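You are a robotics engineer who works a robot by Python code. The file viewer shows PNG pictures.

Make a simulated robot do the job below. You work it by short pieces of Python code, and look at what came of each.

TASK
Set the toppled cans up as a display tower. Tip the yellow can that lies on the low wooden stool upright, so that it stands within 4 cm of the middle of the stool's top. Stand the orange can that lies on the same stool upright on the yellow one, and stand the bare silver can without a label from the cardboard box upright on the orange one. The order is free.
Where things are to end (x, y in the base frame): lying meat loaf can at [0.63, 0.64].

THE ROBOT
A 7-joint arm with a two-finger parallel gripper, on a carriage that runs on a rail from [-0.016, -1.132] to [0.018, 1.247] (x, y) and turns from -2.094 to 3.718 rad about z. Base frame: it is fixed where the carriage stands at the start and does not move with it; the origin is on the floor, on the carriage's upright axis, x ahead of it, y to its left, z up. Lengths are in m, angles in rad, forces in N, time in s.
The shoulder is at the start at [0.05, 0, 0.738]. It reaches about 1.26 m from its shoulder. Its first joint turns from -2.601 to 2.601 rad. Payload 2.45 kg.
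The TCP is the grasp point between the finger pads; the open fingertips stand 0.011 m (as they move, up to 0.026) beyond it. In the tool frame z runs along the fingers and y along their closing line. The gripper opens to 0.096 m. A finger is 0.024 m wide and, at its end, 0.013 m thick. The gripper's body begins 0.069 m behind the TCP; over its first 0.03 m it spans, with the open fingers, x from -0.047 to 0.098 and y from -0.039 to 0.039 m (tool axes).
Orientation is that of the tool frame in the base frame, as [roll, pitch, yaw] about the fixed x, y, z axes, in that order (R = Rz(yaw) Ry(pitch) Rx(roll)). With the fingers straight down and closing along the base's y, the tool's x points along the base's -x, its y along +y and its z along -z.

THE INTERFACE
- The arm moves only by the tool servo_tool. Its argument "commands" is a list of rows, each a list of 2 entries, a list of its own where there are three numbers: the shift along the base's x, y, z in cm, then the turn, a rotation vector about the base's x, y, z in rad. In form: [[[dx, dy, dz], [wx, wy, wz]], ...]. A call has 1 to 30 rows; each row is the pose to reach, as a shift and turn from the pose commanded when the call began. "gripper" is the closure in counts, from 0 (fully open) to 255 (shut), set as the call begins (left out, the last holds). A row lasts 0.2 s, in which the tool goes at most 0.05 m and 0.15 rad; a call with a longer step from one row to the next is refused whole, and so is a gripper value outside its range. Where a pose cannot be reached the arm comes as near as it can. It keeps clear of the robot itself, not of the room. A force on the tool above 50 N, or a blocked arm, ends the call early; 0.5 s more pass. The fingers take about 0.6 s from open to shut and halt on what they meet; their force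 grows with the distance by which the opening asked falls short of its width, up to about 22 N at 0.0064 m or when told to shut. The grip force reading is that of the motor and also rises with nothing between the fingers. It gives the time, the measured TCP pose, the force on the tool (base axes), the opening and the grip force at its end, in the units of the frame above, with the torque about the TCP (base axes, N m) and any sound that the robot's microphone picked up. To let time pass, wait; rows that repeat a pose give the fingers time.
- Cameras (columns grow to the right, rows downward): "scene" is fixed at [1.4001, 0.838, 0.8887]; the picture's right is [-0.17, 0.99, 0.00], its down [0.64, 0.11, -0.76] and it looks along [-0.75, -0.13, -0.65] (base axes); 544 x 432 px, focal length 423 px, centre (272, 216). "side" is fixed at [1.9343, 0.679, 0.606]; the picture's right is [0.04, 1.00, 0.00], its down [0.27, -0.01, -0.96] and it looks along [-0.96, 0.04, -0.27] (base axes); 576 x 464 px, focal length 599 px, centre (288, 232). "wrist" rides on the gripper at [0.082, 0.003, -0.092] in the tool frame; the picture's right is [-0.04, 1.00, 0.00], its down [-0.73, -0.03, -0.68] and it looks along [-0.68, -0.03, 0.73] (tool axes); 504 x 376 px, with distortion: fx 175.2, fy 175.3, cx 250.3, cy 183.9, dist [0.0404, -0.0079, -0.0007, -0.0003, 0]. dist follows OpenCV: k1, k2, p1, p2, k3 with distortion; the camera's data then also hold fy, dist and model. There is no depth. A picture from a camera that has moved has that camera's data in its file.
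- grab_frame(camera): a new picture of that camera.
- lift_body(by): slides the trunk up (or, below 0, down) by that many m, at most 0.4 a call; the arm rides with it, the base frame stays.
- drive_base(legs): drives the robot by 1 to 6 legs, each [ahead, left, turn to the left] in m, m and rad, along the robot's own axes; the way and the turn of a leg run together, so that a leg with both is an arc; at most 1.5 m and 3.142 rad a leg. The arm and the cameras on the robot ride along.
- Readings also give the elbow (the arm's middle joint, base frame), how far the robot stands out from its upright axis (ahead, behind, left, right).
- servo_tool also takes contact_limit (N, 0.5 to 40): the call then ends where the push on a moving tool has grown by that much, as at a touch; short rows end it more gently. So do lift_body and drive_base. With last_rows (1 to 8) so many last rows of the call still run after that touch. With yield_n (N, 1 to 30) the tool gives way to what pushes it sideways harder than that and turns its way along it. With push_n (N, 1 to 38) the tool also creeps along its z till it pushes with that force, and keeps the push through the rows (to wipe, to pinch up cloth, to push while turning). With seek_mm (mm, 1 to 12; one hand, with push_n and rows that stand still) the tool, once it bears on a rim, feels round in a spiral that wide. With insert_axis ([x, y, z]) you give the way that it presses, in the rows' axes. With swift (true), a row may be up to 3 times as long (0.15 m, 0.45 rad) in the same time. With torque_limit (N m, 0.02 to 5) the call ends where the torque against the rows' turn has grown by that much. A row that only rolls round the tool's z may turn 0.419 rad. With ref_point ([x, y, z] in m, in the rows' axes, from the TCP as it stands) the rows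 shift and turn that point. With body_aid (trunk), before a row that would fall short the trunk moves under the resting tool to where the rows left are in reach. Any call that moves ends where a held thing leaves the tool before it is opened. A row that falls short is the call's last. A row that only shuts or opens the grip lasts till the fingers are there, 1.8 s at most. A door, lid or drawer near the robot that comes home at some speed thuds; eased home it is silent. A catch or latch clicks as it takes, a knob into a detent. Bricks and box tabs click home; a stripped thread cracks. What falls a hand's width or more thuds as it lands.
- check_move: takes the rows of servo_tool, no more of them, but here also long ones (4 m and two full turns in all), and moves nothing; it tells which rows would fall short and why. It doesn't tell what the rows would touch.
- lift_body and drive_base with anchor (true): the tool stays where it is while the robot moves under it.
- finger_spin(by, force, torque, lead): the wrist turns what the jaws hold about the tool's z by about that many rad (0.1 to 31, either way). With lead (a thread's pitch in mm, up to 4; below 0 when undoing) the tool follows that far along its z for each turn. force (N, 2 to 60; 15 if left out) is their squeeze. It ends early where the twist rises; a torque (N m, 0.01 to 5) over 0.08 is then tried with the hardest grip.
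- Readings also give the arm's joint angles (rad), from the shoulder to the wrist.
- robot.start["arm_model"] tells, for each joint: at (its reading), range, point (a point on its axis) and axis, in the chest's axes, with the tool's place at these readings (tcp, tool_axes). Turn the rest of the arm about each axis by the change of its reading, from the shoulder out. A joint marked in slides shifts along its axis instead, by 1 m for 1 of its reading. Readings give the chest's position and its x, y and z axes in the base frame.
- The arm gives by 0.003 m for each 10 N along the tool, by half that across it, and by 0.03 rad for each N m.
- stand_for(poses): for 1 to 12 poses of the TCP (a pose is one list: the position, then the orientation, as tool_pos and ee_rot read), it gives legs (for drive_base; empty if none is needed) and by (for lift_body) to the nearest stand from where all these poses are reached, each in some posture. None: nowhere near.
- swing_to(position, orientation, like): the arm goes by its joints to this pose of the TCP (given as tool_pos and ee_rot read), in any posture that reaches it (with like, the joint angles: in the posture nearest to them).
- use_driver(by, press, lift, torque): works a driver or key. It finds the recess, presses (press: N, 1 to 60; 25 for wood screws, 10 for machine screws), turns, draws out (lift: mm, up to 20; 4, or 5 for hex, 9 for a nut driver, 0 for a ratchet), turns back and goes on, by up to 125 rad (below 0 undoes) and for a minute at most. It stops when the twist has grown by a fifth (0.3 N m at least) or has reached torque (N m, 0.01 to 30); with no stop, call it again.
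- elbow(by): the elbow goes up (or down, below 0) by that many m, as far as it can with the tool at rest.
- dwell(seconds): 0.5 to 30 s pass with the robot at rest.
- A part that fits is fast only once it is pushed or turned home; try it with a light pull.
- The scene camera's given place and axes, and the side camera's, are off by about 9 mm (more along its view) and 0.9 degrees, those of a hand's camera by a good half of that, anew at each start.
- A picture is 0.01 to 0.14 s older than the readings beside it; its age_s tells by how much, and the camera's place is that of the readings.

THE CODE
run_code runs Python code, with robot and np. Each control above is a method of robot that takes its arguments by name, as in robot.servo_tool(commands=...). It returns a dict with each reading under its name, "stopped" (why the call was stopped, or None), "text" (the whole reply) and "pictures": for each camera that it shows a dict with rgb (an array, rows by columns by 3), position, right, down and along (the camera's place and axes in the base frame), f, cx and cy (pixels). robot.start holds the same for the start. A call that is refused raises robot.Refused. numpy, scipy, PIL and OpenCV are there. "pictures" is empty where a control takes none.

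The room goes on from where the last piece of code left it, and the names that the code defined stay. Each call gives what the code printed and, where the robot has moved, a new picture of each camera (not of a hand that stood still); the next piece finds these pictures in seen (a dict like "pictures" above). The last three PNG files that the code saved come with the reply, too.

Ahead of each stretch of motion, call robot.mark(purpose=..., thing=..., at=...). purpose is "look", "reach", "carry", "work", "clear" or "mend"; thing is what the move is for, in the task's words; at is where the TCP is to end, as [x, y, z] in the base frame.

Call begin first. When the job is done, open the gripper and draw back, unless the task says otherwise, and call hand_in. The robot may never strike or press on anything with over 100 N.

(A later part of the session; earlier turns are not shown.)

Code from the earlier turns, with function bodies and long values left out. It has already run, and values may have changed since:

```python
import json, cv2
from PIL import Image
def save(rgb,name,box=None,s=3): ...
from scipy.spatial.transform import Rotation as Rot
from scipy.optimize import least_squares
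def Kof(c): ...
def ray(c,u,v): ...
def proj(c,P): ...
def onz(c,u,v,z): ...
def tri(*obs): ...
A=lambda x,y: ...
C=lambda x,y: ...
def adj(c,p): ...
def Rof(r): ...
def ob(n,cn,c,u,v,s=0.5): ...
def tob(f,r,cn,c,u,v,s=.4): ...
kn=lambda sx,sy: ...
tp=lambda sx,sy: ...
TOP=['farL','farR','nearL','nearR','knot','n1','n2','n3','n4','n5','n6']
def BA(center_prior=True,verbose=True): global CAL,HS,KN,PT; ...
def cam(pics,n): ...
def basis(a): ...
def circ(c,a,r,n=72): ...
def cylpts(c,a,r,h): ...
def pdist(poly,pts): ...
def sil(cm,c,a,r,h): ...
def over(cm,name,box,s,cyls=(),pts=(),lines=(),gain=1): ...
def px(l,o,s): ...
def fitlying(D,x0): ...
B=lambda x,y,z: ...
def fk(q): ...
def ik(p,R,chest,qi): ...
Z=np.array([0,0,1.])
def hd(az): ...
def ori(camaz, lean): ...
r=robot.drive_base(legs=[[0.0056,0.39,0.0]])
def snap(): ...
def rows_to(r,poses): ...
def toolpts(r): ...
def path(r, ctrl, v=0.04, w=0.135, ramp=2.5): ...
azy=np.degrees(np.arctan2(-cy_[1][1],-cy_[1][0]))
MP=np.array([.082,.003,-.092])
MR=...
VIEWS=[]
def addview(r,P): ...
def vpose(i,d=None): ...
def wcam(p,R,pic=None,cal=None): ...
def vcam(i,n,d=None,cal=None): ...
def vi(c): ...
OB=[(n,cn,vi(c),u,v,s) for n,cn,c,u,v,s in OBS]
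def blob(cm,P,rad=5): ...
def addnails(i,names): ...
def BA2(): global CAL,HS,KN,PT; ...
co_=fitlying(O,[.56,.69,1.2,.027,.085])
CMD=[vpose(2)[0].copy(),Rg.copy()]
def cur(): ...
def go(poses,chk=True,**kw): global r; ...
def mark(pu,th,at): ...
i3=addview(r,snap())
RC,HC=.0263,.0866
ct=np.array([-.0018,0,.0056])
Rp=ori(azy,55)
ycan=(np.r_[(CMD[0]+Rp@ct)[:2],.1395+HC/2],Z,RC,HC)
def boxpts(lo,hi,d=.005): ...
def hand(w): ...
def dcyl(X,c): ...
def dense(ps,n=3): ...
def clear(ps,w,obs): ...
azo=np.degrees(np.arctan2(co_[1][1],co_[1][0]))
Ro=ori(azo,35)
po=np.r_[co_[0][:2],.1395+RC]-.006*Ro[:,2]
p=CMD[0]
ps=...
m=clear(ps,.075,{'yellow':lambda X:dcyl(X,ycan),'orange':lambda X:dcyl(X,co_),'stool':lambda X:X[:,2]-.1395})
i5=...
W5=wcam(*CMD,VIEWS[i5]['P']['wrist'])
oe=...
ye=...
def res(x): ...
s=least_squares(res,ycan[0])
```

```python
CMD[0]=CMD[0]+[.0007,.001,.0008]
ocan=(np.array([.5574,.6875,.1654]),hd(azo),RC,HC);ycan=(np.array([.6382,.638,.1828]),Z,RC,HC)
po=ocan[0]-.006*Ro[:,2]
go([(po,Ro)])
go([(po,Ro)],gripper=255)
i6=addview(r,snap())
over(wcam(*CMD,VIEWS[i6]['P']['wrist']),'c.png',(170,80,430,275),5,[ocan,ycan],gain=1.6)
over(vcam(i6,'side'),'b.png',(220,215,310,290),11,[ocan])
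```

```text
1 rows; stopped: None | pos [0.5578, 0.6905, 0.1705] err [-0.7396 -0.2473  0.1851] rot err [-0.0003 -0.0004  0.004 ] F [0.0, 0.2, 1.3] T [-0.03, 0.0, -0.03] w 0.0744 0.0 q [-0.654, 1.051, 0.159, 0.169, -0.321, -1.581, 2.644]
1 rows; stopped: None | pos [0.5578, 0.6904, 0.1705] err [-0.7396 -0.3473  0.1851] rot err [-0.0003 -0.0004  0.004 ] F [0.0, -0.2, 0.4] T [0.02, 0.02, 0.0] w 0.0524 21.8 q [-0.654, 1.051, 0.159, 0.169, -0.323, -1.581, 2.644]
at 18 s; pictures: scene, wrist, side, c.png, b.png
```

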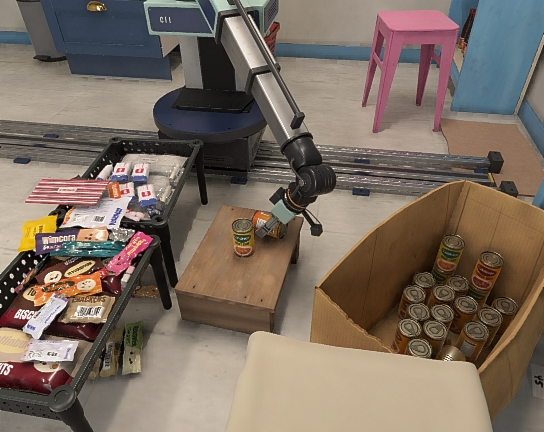

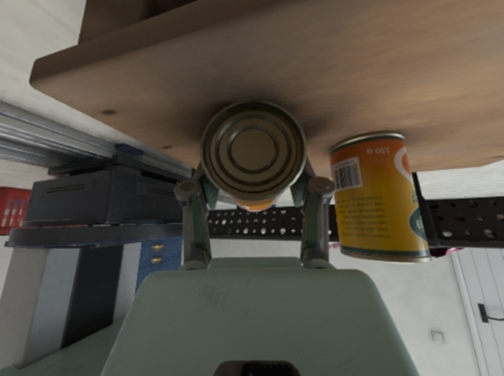

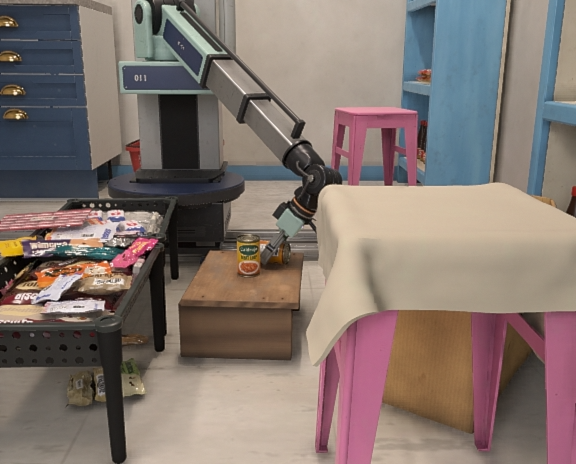

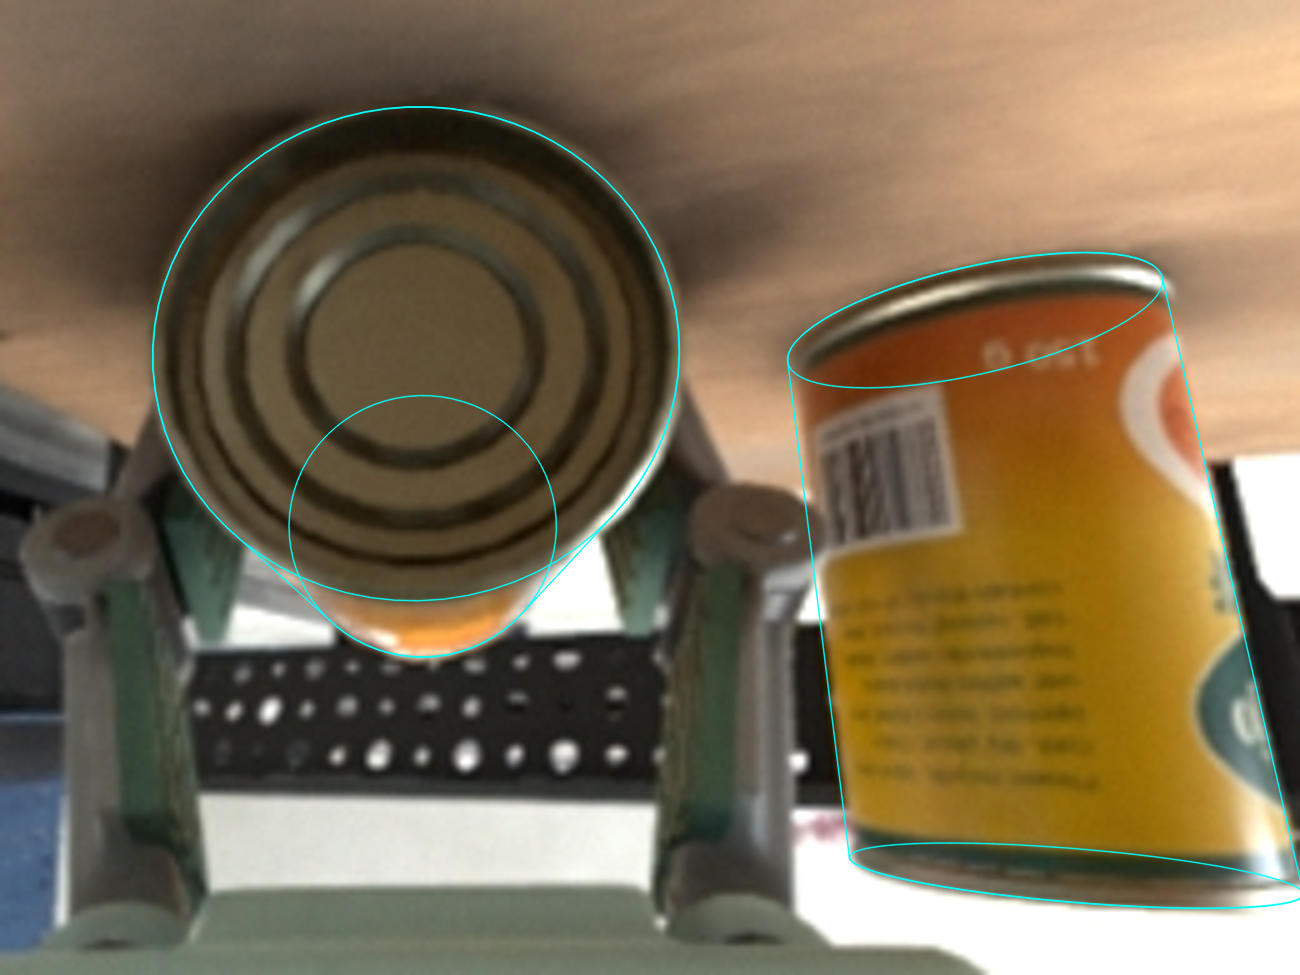

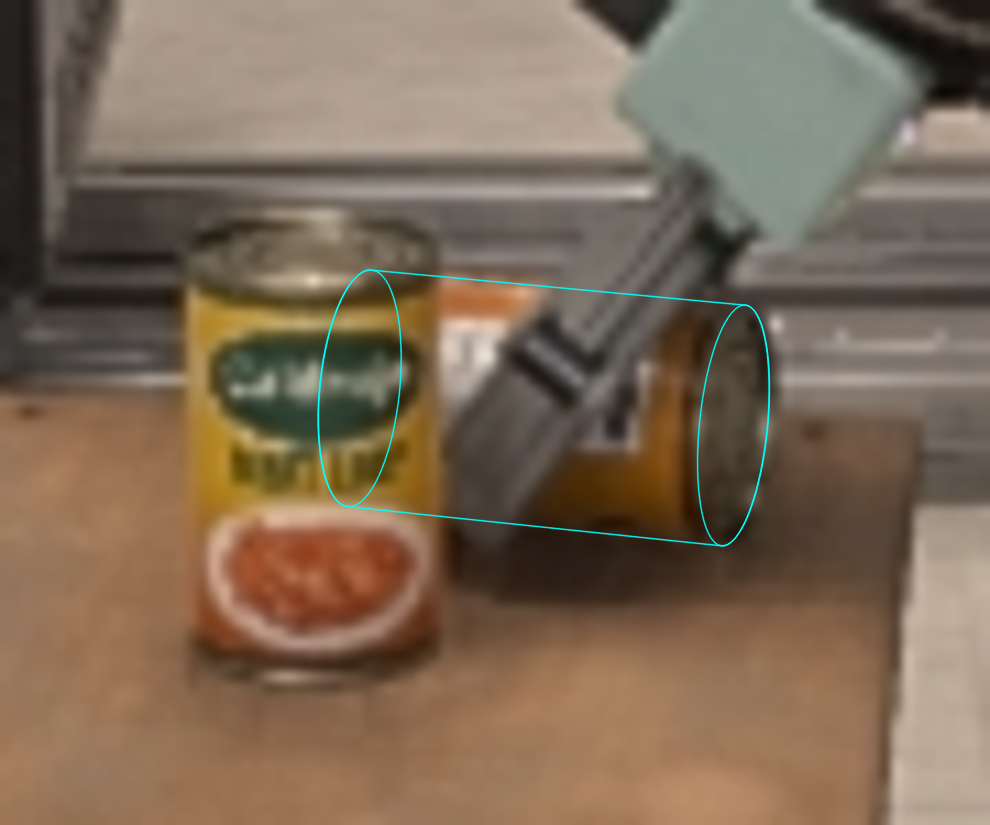

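```python
ycan=(np.array([.6387,.6382,.1828]),Z,RC,HC)
ct=np.array([0,0,.006]);at=Ro.T@hd(azo);Rp=ori(azo,-55);print(Rp@at)
pp=ycan[0]+[0,0,HC]-Rp@ct
p=CMD[0]
ps=path(cur(),[(p+[0,0,.07],ori(azo,22)),(p+[.02,-.015,.15],ori(azo,-20)),(pp+[0,0,.05],Rp),(pp+[0,0,.009],Rp)],v=.03,w=.125)
def clearheld(ps,ct,at,f,r_=RC,h=HC):
    X=np.vstack([circ(ct+at*t,at,r_,24) for t in np.linspace(-h/2,h/2,12)])
    d=np.array([f(p+X@R.T).min() for p,R in dense(ps)]).reshape(-1,3).min(1);print('held',np.round(d*1000).astype(int));return d.min()
m=min(clear(ps,.0525,{'yellow':lambda X:dcyl(X,ycan)}),clearheld(ps,ct,at,lambda X:dcyl(X,ycan)))
assert m>.008
mark("carry","orange can",pp);go(ps)
i7=addview(r,snap());held=(CMD[0]+CMD[1]@ct,Z,RC,HC)
over(wcam(*CMD,VIEWS[i7]['P']['wrist']),'c.png',(0,0,504,376),2.5,[held,ycan],[PT[n] for n in TOP if n in PT])
over(vcam(i7,'scene'),'a.png',(195,170,285,265),11,[held,ycan])
over(vcam(i7,'side'),'b.png',(200,185,290,285),10,[held,ycan])
```

```text
[0. 0. 1.]
yellow [26 24 24 22 22 27 35 44 52 59 64 68 67 54 37 32]
held [40 40 38 36 36 35 35 36 37 38 40 42 42 30 15  9]
16 rows; stopped: None | pos [0.637, 0.632, 0.2834] err [-0.0725 -1.5624  1.5585] rot err [-0.0006  0.0042  0.0061] F [0.0, 0.4, -1.6] T [-0.04, -0.01, 0.0] w 0.0524 21.6 q [-0.138, 1.012, 0.077, 0.087, 1.19, -0.906, 1.3]
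at 22 s; pictures: scene, wrist, side, c.png, a.png, b.png
```

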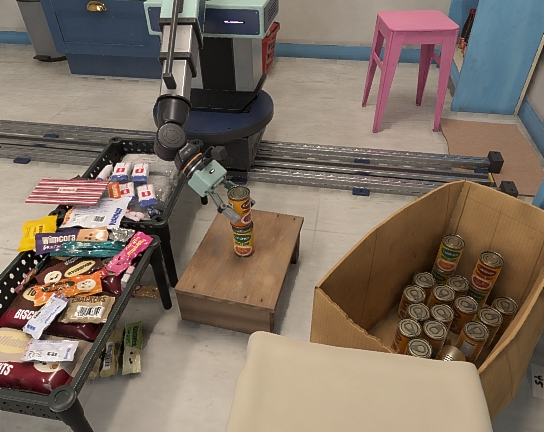

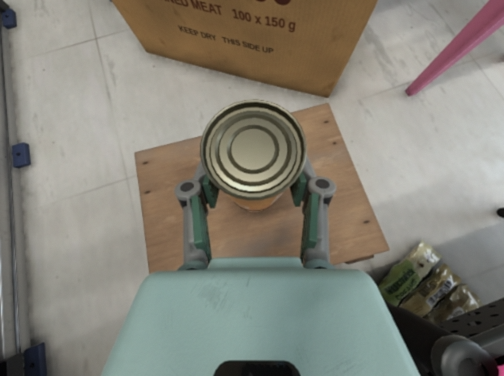

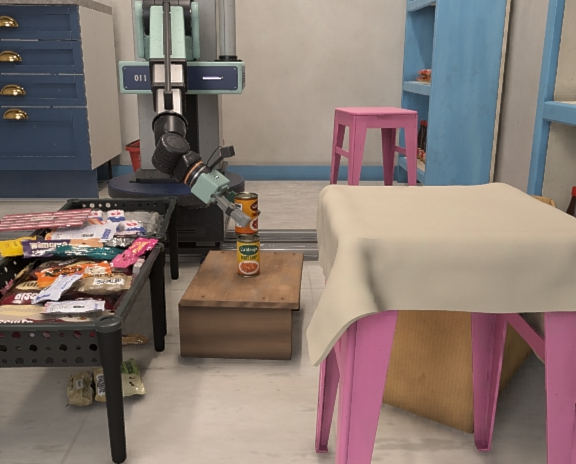

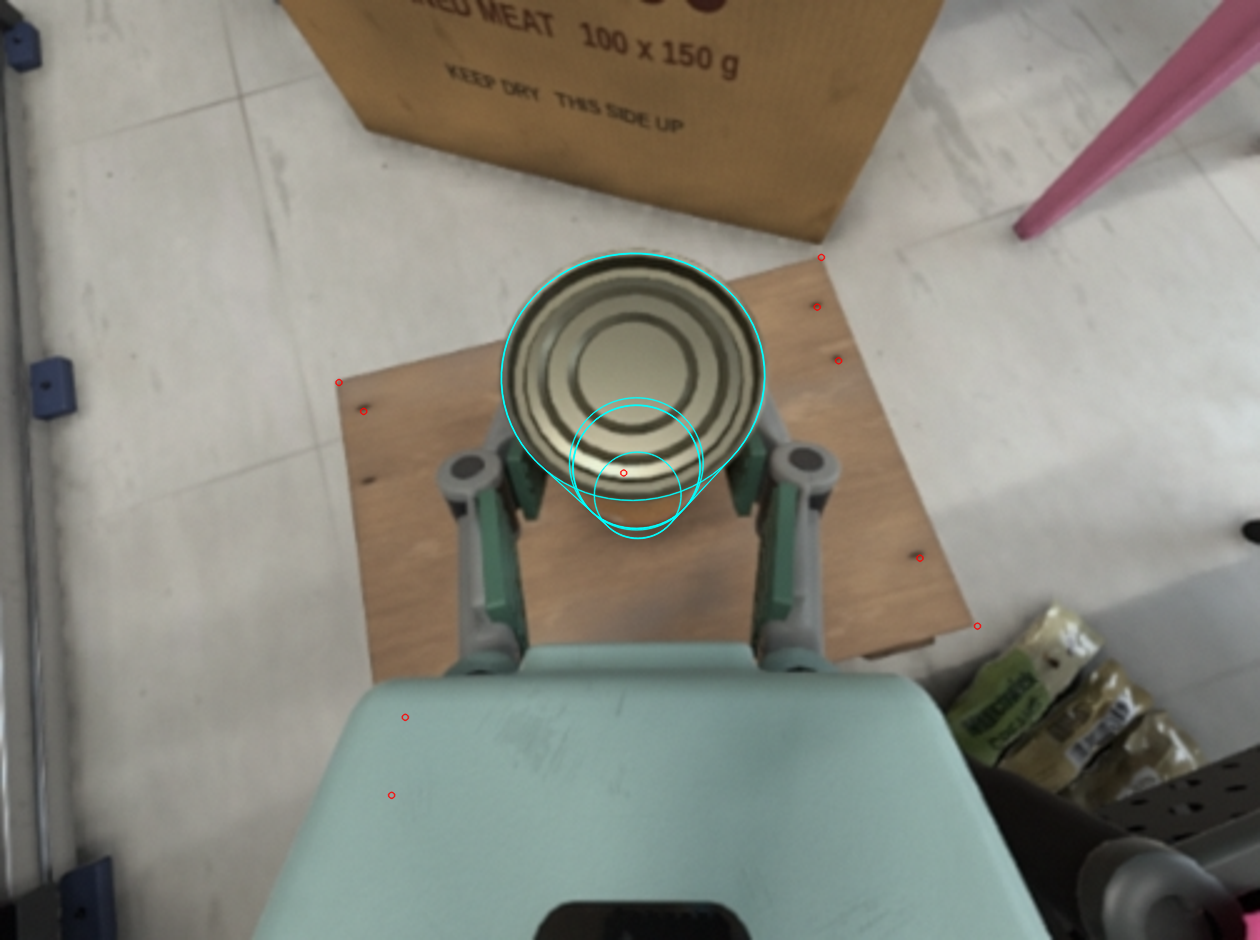

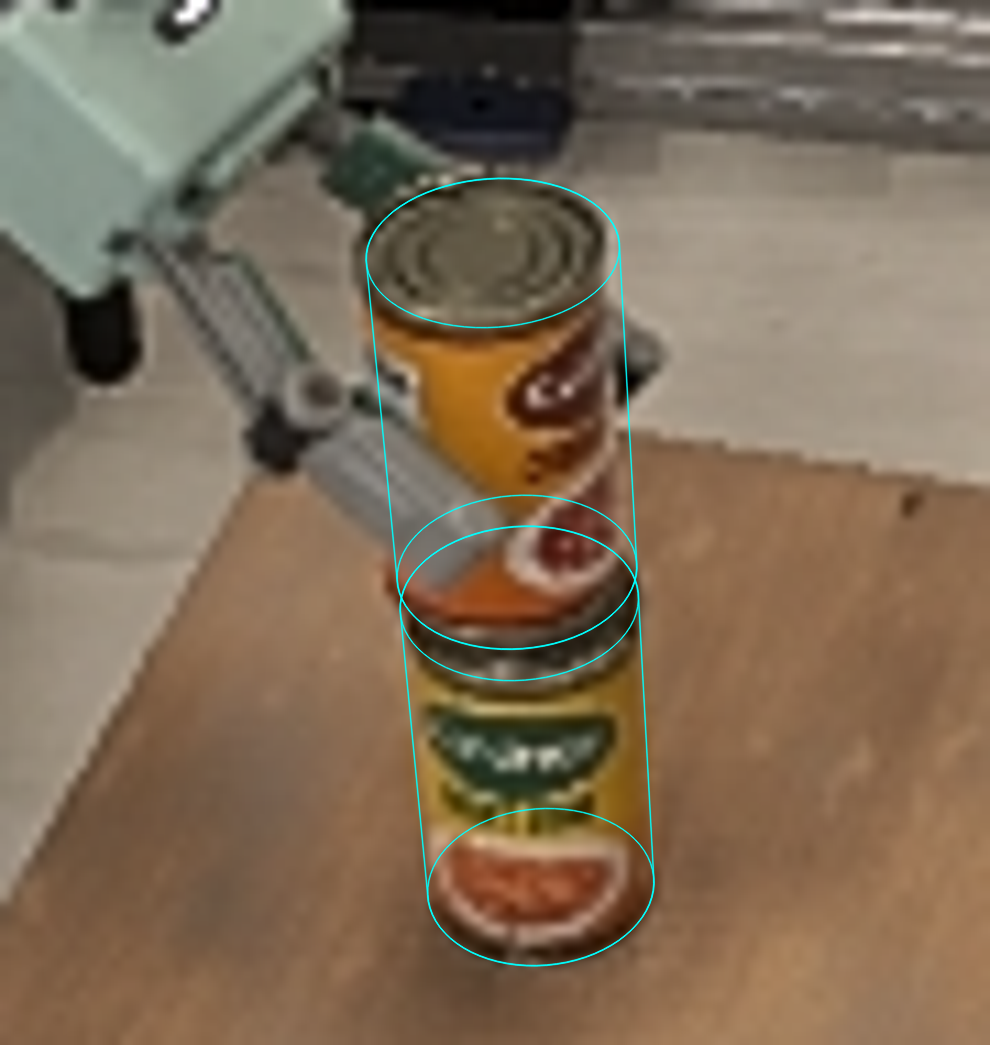

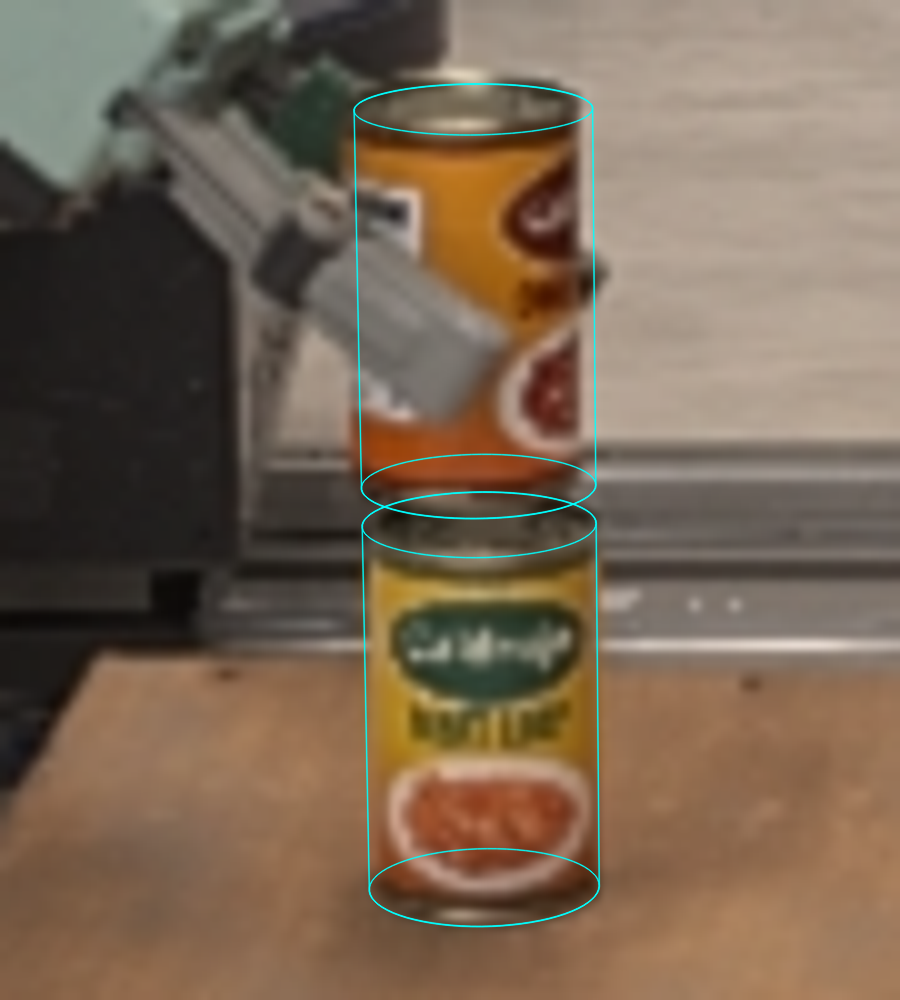

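```python
addnails(i7,['n1','n2','n3','n5']);addnails(i6,['n5'])
OB.append(('farR','wrist',i7,337/2.5,381/2.5,.6));OB.append(('nearR','wrist',i7,820/2.5,256/2.5,.6))
BA2()
p,R=vpose(i7);print('true-cmd',p-CMD[0],'orange',p+R@ct,R@at)
W7=vcam(i7,'wrist');print('box corners',onz(W7,367/2.5,131/2.5,0),onz(W7,821/2.5,243/2.5,0))
from scipy.ndimage import map_coordinates
def ringfit(cm,c0,z):
    # centre of the concentric rings on a can's lid at height z
    g=np.asarray(cm['rgb']).astype(float).mean(2);best=None
    for dx in np.arange(-.007,.0071,.00025):
        for dy in np.arange(-.007,.0071,.00025):
            X=RING+[c0[0]+dx,c0[1]+dy,z];u=proj(cm,X);v=map_coordinates(g,[u[:,1]-.5,u[:,0]-.5],order=1).reshape(len(RR),-1)
            sc_=np.abs(v-np.median(v,1)[:,None]).mean()
            if best is None or sc_<best[0]: best=(sc_,c0[0]+dx,c0[1]+dy)
    return np.array(best)
RR=np.arange(.008,.0245,.001);RING=np.vstack([circ([0,0,0],Z,a,48) for a in RR])
print('yellow lid',ringfit(vcam(i6,'scene'),ycan[0],.1395+HC-.002))
zo=(p+R@ct)[2]+HC/2+.0005
print('orange lid',ringfit(vcam(i7,'scene'),ycan[0],zo-.002),zo)
```

```text
n1 [366.4455 221.9827  43.1451] [367.1185 223.0458]
n2 [334.6421 143.3513  39.4164] [335.2261 144.0212]
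n3 [326.2774 121.9787  38.3556] [326.8417 122.512 ]
n5 [145.4959 162.9698  38.9129] [145.8751 163.3317]
n5 [108.6572 112.4042  40.6311] [108.334  111.7492]
cost 23.600738309979782 260 2.7918830167976694 HS 0.13931284283154652 KN [ 0.012   0.061  -0.0363] centre [0.6348 0.6399 0.1391]
[[ 0.0068 -0.0017 -0.0009  0.0251 -0.0026  0.0145]
 [-0.001   0.0012 -0.0024  0.0026 -0.0007 -0.0053]
 [-0.0023  0.0028 -0.0029  0.0022 -0.0011 -0.0048]]
[[-0.0005 -0.     -0.0002 -0.0001 -0.0001  0.0001]
 [-0.001  -0.0002 -0.     -0.      0.0002 -0.    ]
 [ 0.0004 -0.0007 -0.      0.0001 -0.0003  0.0005]
 [ 0.0005  0.0002  0.0001  0.      0.0002 -0.    ]
 [-0.      0.      0.     -0.     -0.     -0.    ]
 [ 0.0003  0.001  -0.      0.      0.      0.0001]
 [ 0.0001  0.0003 -0.     -0.     -0.     -0.    ]
 [ 0.0001 -0.0009  0.0001 -0.     -0.     -0.0006]]
true-cmd [ 0.0011 -0.0025  0.0008] orange [0.6398 0.6357 0.2791] [0.0044 0.0001 1.    ]
box corners [0.5032 1.144  0.    ] [0.9106 0.8316 0.    ]
yellow lid [10.2376  0.6397  0.6394]
orange lid [8.5216 0.6397 0.6354] 0.32294938049485405
at 22 s; pictures: none, as the robot has not moved
```

```python
CMD[0]=vpose(i7)[0].copy();ycan=(np.array([.6397,.6394,.1828]),Z,RC,HC)
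p=CMD[0]+[0,.0038,0];Rp2=Rot.from_rotvec([0,-.004,0]).as_matrix()@Rp
go([(p-[0,0,d],Rp2) for d in (.003,.006,.008,.0092,.0102,.0112,.0122,.0132)],contact_limit=3.5)
CMD[:]=[np.r_[p[:2],r['tool_pos'][2]],Rp2]
i8=addview(r,snap());ocan=(ycan[0]+[0,0,HC],Z,RC,HC)
over(vcam(i8,'scene'),'a.png',(195,170,285,265),11,[ocan,ycan])
over(vcam(i8,'side'),'b.png',(200,185,290,285),10,[])
print('orange lid',ringfit(vcam(i8,'scene'),ycan[0],.1395+2*HC-.002))
```

```text
8 rows; stopped: stopped in row 7: the force on the tool changed by as much as was asked; the commanded pose now lies on the row's line, as far along as the tool got | pos [0.6372, 0.6361, 0.2729] err [-0.9852  1.2342  3.5019] rot err [ 0.0011  0.0008 -0.0051] F [0.2, 0.0, 0.4] T [-0.01, 0.05, -0.05] w 0.0524 21.6 q [-0.148, 0.997, 0.079, 0.089, 1.213, -0.881, 1.279]
time: 24.0
tool_pos: [0.6372, 0.6361, 0.2729]
ee_rot: [3.137, -0.962, 1.232]
force: [0.2, 0.0, 0.4]
torque: [-0.01, 0.05, -0.05]
width: 0.0524
grip_force: 21.6
joint angles: [-0.148, 0.997, 0.079, 0.089, 1.213, -0.881, 1.279]
elbow: [0.4912, 0.4571, 0.4513]
joints allow a turn about the tool's z of: [1.745, -4.189]
trunk travel left (down, up): [-0.243, 0.467]
robot x, y, heading: [0.004, 0.3942, 0.001]
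stands out: [0.676, 0.267, 1.066, 1.736]
chest position: [0.0063, 0.3915, 0.7383]
chest axes: [[1.0, -0.0015, 0.0], [0.0015, 1.0, 0.0], [0.0, 0.0, 1.0]]
stopped in row 7: the force on the tool changed by as much as was asked; the commanded pose now lies on the row's line, as far along as the tool got
orange lid [9.3344 0.6385 0.6399]
at 24 s; pictures: scene, wrist, side, a.png, b.png
```

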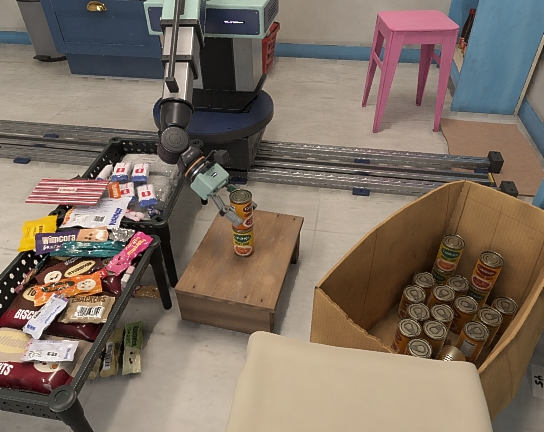

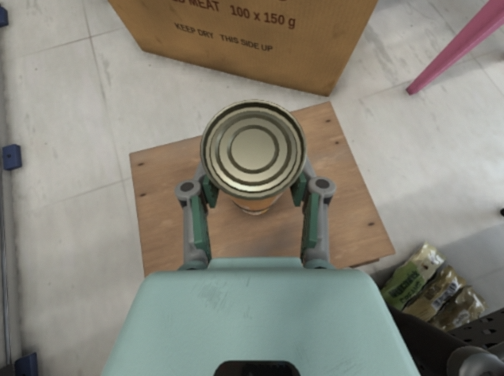

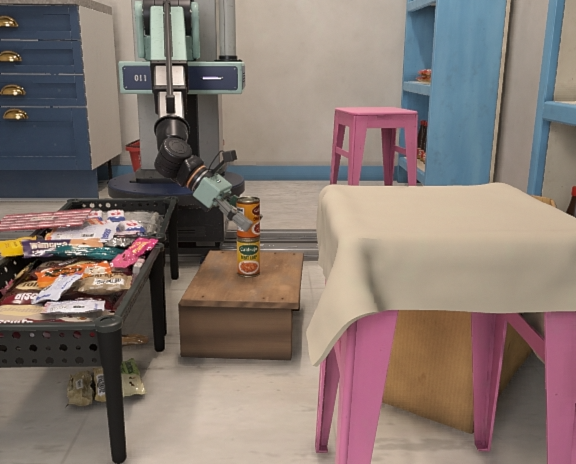

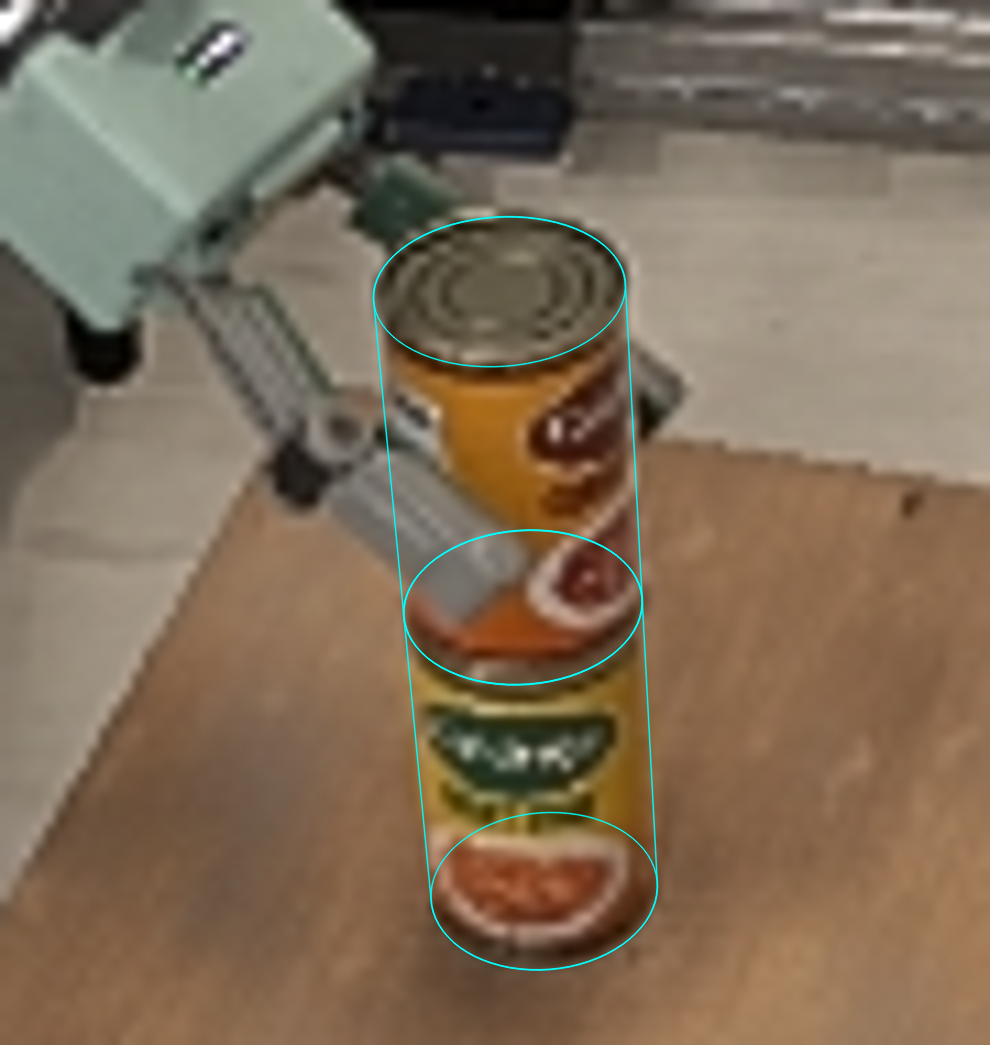

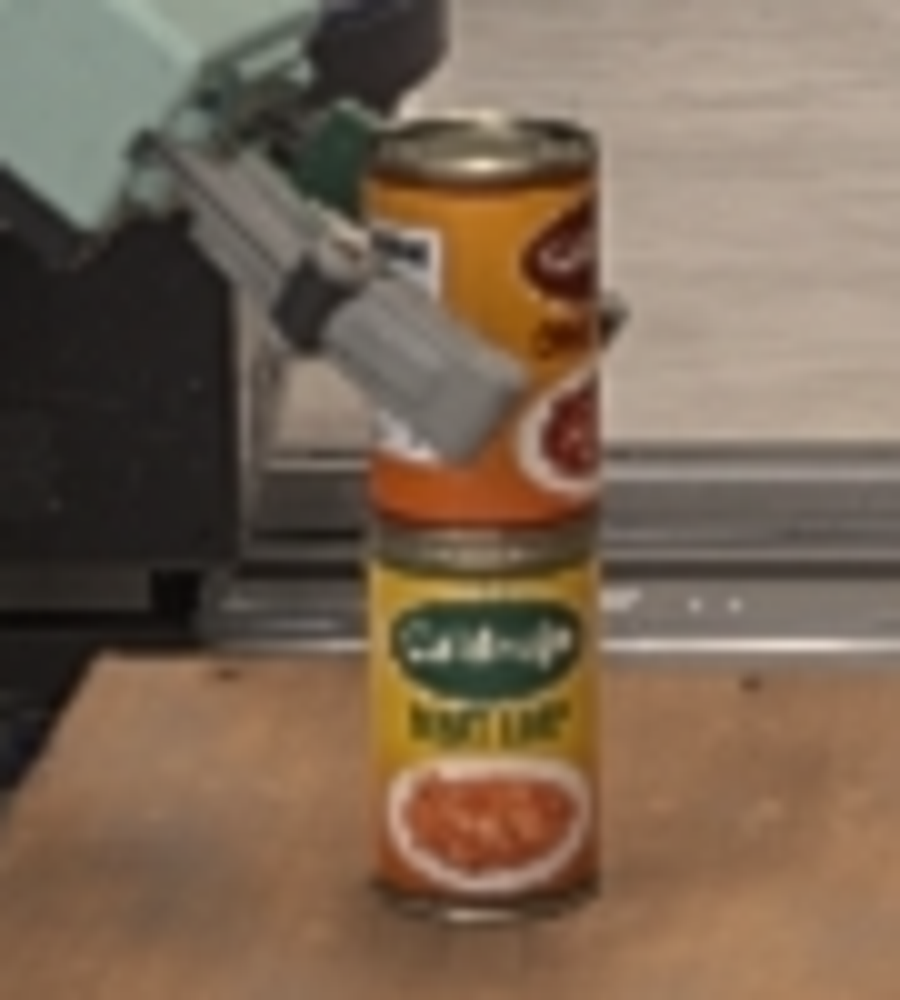

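```python
p=CMD[0];tower=(ycan[0]+[0,0,HC/2],Z,RC,2*HC)
ps=path(cur(),[(p-.11*Rp2[:,2],ori(azo+2,-53)),(np.array([.66,.46,.36]),ori(115,-32)),(np.array([.76,.42,.36]),ori(155,-15))],v=.035)
m=clear(ps,.078,{'tower':lambda X:dcyl(X,tower),'rack':lambda X:np.maximum(X[:,2]-.28,X[:,1]-.47)})
t=robot.check_move(commands=rows_to(cur(),ps))['text'];print(t)
assert m>.008 and 'every row' in t
mark("clear","orange can",ps[-1][0])
go([tuple(CMD)],gripper=48)
go(ps)
i9=addview(r,snap())
print('orange lid',ringfit(vcam(i9,'scene'),ycan[0],.1395+2*HC-.002))
```

```text
tower [ 13  12  18  37  63  83  97 108 118 128 138 147 157 168 178 183]
rack [30 31 33 49 49 44 45 48 50 52 53 55 56 57 58 59]
every row is in reach
1 rows; stopped: None | pos [0.6372, 0.6361, 0.2729] err [-0.9852  1.2342  0.    ] rot err [ 0.0011  0.0008 -0.0051] F [-0.3, -0.1, 1.0] T [0.02, -0.02, 0.0] w 0.0775 0.1 q [-0.148, 0.997, 0.079, 0.089, 1.213, -0.883, 1.281]
16 rows; stopped: None | pos [0.7578, 0.422, 0.3601] err [-2.2  2.   0.1] rot err [ 0.004   0.0027 -0.0009] F [0.6, 0.7, -0.4] T [0.01, 0.0, 0.0] w 0.0775 0.1 q [-0.007, 1.351, 0.152, 0.161, 0.113, -1.59, 0.433]
orange lid [9.4662 0.6387 0.6396]
at 28 s; pictures: scene, wrist, side
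```

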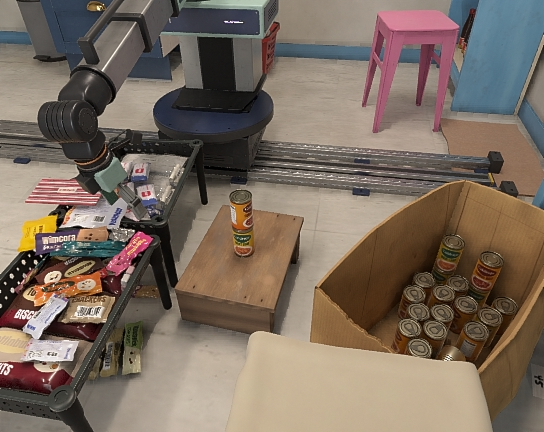

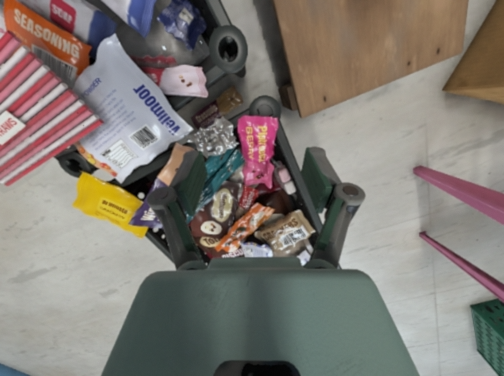

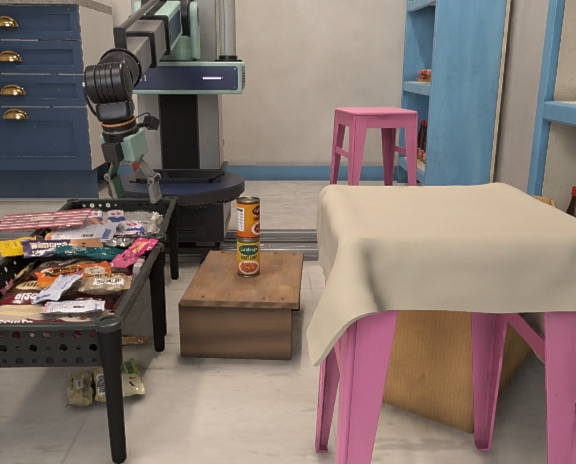

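```python
SC=vcam(0,'scene');BA_,BB_=np.array([.9106,.8316,0]),np.array([.5032,1.144,0]);bu=(BB_-BA_)/np.linalg.norm(BB_-BA_);bv=np.array([bu[1],-bu[0],0])
BC_=onz(vcam(0,'side'),1182/2.5,1082/2.5,0);BW=(BC_-BA_)@bv;BL=(BB_-BA_)@bu;print(BC_,BW,BL,(BC_-BA_)@bu)
def onpl(c,u,v,p,n):
    o,d=ray(c,u,v);return o+d*((p-o)@n)/(d@n)
print([onpl(SC,x/2.5,y/2.5,BA_,bv) for x,y in [(790,718),(930,575),(1060,480),(1160,452)]])
print([onpl(SC,x/2.5,y/2.5,BB_,bu) for x,y in [(1160,452),(1250,475),(1355,520)]])
mark("reach","bare silver can",[.83,1.13,.035])
r=robot.lift_body(by=.11);print(r['stopped'],r['tool_pos'])
assert r['tool_pos'][2]>.46
r=robot.drive_base(legs=[[0.0107,0.75,0.0]]);print(r['text'])
i10=addview(r,snap())
over(vcam(i10,'wrist'),'c.png',(130,0,380,220),5,[],gain=1.3)
```

```text
[1.0597 1.0292 0.    ] 0.2474930875048189 0.5133892480370036 0.001902035945095778
[array([0.9078, 0.8337, 0.336 ]), array([0.7885, 0.9252, 0.3751]), array([0.6461, 1.0344, 0.3709]), array([0.4797, 1.162 , 0.2987])]
[array([0.5092, 1.1518, 0.3177]), array([0.5584, 1.216 , 0.3325]), array([0.613 , 1.2872, 0.3318])]
None [0.7588, 0.4209, 0.469]
time: 34.0
tool_pos: [0.77, 1.1384, 0.4701]
ee_rot: [-3.141, -0.264, 2.673]
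force: [0.1, -0.9, 0.0]
torque: [0.02, 0.02, 0.0]
width: 0.0775
grip_force: 0.0
joint angles: [-0.007, 1.349, 0.152, 0.161, 0.113, -1.59, 0.433]
elbow: [0.7228, 1.1133, 0.701]
trunk travel left (down, up): [-0.353, 0.357]
robot x, y, heading: [0.0133, 1.1302, -0.032]
stands out: [0.849, 0.267, 0.331, 2.477]
chest position: [0.0153, 1.1331, 0.8487]
chest axes: [[0.9995, -0.032, 0.0], [0.032, 0.9995, 0.0], [0.0, 0.0, 1.0]]
at 34 s; pictures: scene, wrist, side, c.png
```

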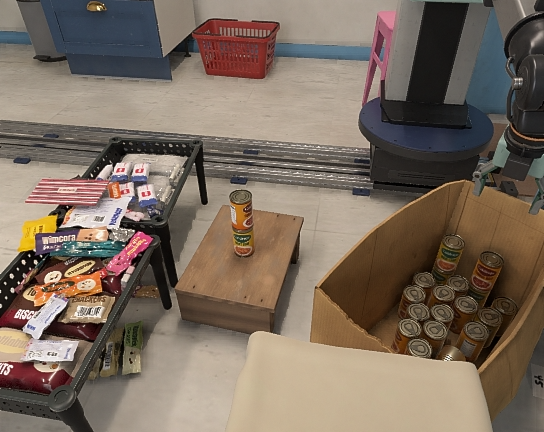

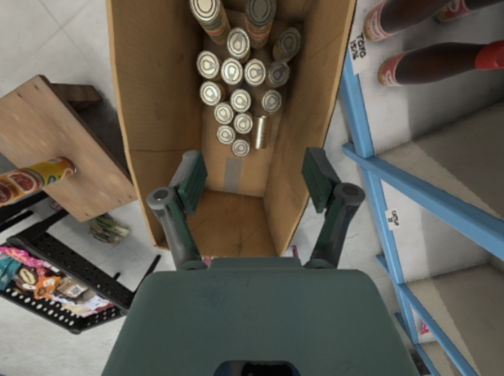

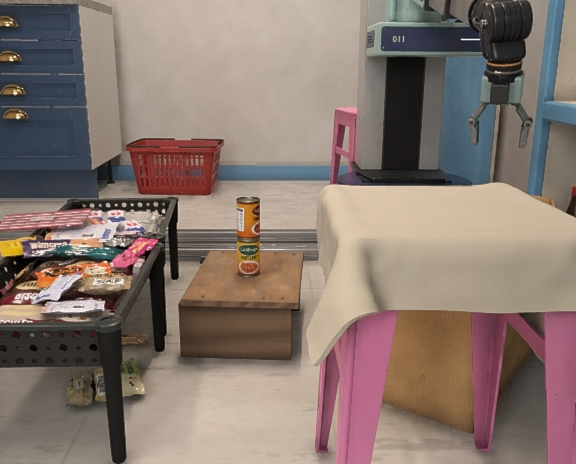

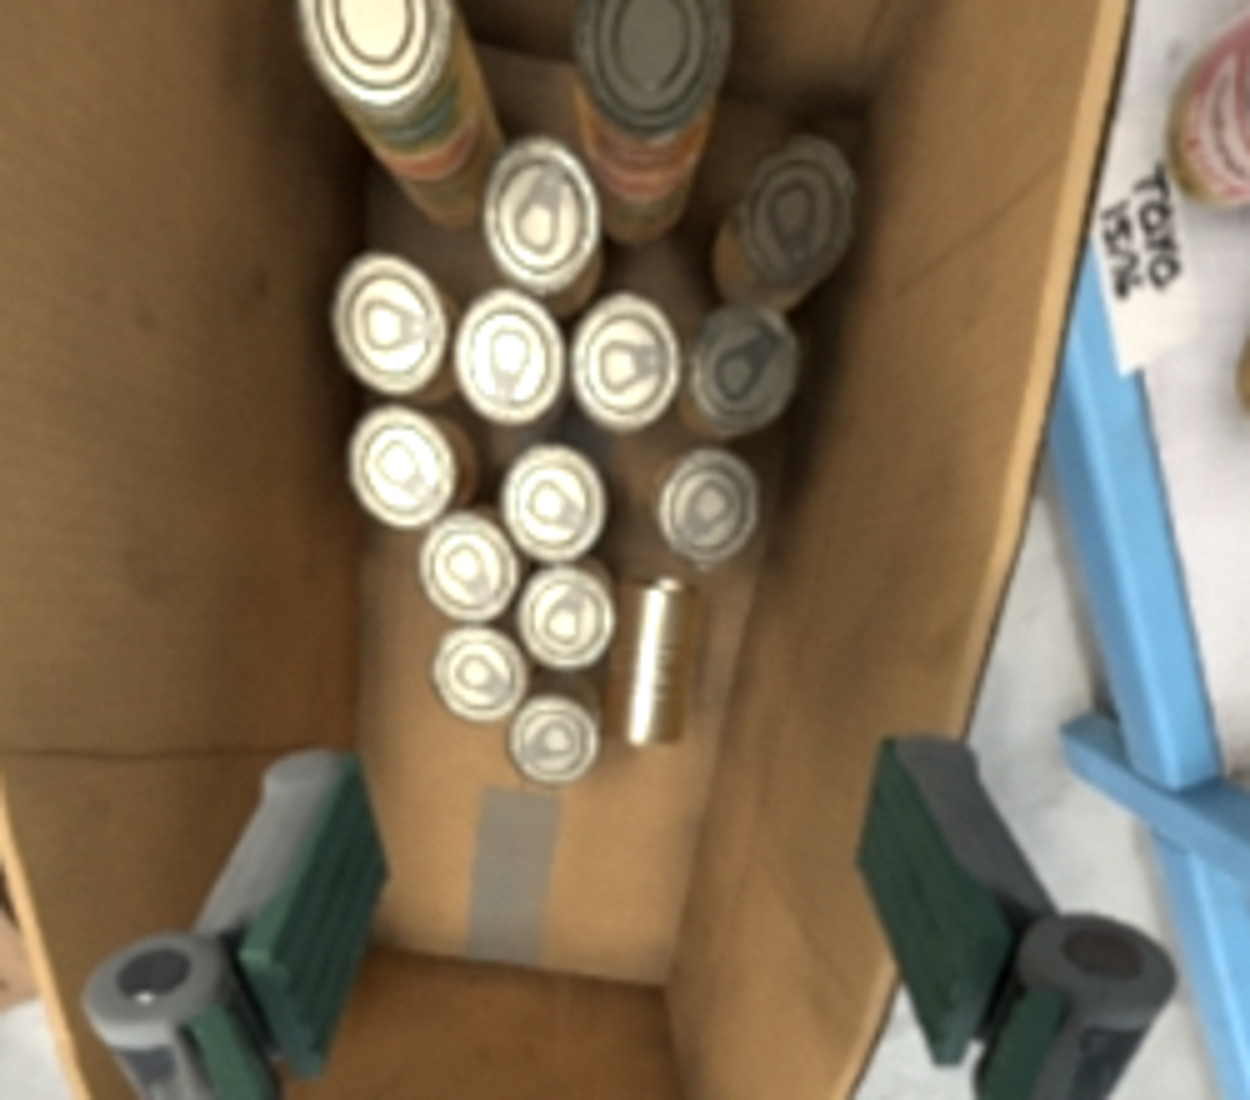

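```python
cw={'A':((385,418),(389,323)),'B':((588,440),(541,216)),'C':((325,503),(403,467)),'D':((502,497),(509,356)),'E':((637,568),(625,362)),'F':((872,572),(798,212)),
'G':((352,611),(469,566)),'H':((492,618),(554,503)),'I':((780,640),(745,367)),'J':((297,707),(480,673)),'K':((452,720),(565,617)),'L':((698,724),(709,506)),'M':((356,830),(553,739))}
for k,(a,b) in cw.items():
    OB.append(('can'+k,'scene',0,360+a[0]/6,210+a[1]/6,.5));OB.append(('can'+k,'wrist',i10,130+b[0]/5,b[1]/5,.35))
addnails(i10,['n5','n3','n2'])
BA2()
def bx(p): p=np.array(p)-BA_;return np.stack([p@bu,p@bv,p[...,2]],-1)
for k in cw: print(k,PT['can'+k],bx(PT['can'+k]))
W=vcam(i10,'wrist')
print('silver',[bx(onz(W,130+x/5,y/5,.03)) for x,y in [(620,580),(700,588),(683,745),(604,738)]])
print('floor edge',[bx(onz(W,130+x/5,y/5,.004)) for x,y in [(666,985),(712,745),(760,540),(365,950),(360,600)]])
def ortho(cm,name,z,u0,u1,v0,v1,res=.0003,gain=1.3):
    uu,vv=np.meshgrid(np.arange(u1,u0,-res),np.arange(v0,v1,res),indexing='ij')
    X=BA_+uu.reshape(-1,1)*bu+vv.reshape(-1,1)*bv+[0,0,z];q=(proj(cm,X)-.5).astype(np.float32).reshape(*uu.shape,2)
    im=cv2.remap(np.clip(np.asarray(cm['rgb'])*gain,0,255).astype(np.uint8),q[...,0],q[...,1],cv2.INTER_CUBIC)
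    for v in np.arange(np.ceil(v0*50)/50,v1,.02):
        x=int((v-v0)/res);cv2.line(im,(x,0),(x,12),(0,255,255),1);cv2.putText(im,'%.2f'%v,(x-15,26),0,.4,(0,255,255))
    for u in np.arange(np.ceil(u0*50)/50,u1,.02):
        y=int((u1-u)/res);cv2.line(im,(0,y),(12,y),(0,255,255),1);cv2.putText(im,'%.2f'%u,(14,y+4),0,.4,(0,255,255))
    Image.fromarray(im).save(name)
ortho(W,'a.png',.03,.12,.40,.04,.30)
over(W,'c.png',(0,0,504,376),2.5)
over(vcam(i10,'scene'),'b.png',(400,300,500,380),11,gain=1.4)
```

```text
n5 [36.3738 87.4302 30.2777] [36.8664 87.9645]
n3 [130.3468 197.1006  24.7394] [130.327  197.0689]
n2 [119.5606 201.5069  17.9429] [119.8503 201.4147]
cost 26.289915863321973 336 2.7642589207810238 HS 0.13919680097229525 KN [ 0.012   0.0611 -0.0364] centre [0.6348 0.6402 0.139 ]
[[ 0.006  -0.0019 -0.0026  0.0249 -0.0015  0.014 ]
 [-0.0013  0.001  -0.0038  0.0025 -0.0003 -0.0059]
 [-0.0025  0.0027 -0.0029  0.0021  0.0001 -0.0046]]
[[-0.0002 -0.0004 -0.0002 -0.0002 -0.0001 -0.    ]
 [-0.0009 -0.0003  0.0001  0.0001  0.     -0.0001]
 [ 0.0005 -0.0006 -0.      0.0001 -0.0002  0.0004]
 [ 0.0006  0.0003  0.0001  0.      0.0003 -0.0001]
 [ 0.     -0.     -0.     -0.     -0.      0.    ]
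 [ 0.0001  0.0013 -0.0001  0.0001  0.      0.    ]
 [ 0.      0.0006 -0.     -0.     -0.     -0.    ]
 [-0.     -0.0007  0.0002  0.0001  0.     -0.0005]
 [ 0.      0.      0.      0.      0.     -0.    ]
 [-0.      0.     -0.     -0.      0.     -0.    ]
 [-0.     -0.0006 -0.0002  0.0003 -0.0001  0.0005]]
A [0.6244 1.0964 0.0901] [0.3882 0.036  0.0901]
B [0.6255 1.1778 0.091 ] [0.4369 0.1012 0.091 ]
C [0.6752 1.0678 0.0893] [0.3305 0.0442 0.0893]
D [0.6617 1.1385 0.0901] [0.3842 0.0921 0.0901]
E [0.6902 1.1856 0.0891] [0.3903 0.1468 0.0891]
F [0.6789 1.2771 0.0896] [0.4549 0.2125 0.0896]
G [0.7291 1.0723 0.0896] [0.2905 0.0806 0.0896]
H [0.7249 1.1259 0.0898] [0.3264 0.1205 0.0898]
I [0.7192 1.2335 0.09  ] [0.3965 0.2025 0.09  ]
J [0.778  1.0475 0.0892] [0.2366 0.0907 0.0892]
K [0.7752 1.1039 0.0893] [0.2731 0.1336 0.0893]
L [0.764  1.194  0.0902] [0.3368 0.1984 0.0902]
M [0.8292 1.0641 0.0892] [0.206  0.135  0.0892]
silver [array([0.2892, 0.161 , 0.03  ]), array([0.2919, 0.2085, 0.03  ]), array([0.1977, 0.2169, 0.03  ]), array([0.1944, 0.1659, 0.03  ])]
floor edge [array([0.0019, 0.2438, 0.004 ]), array([0.1935, 0.2394, 0.004 ]), array([0.321 , 0.2416, 0.004 ]), array([-0.0033,  0.0119,  0.004 ]), array([0.2496, 0.0029, 0.004 ])]
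at 34 s; pictures: a.png, c.png, b.png
```

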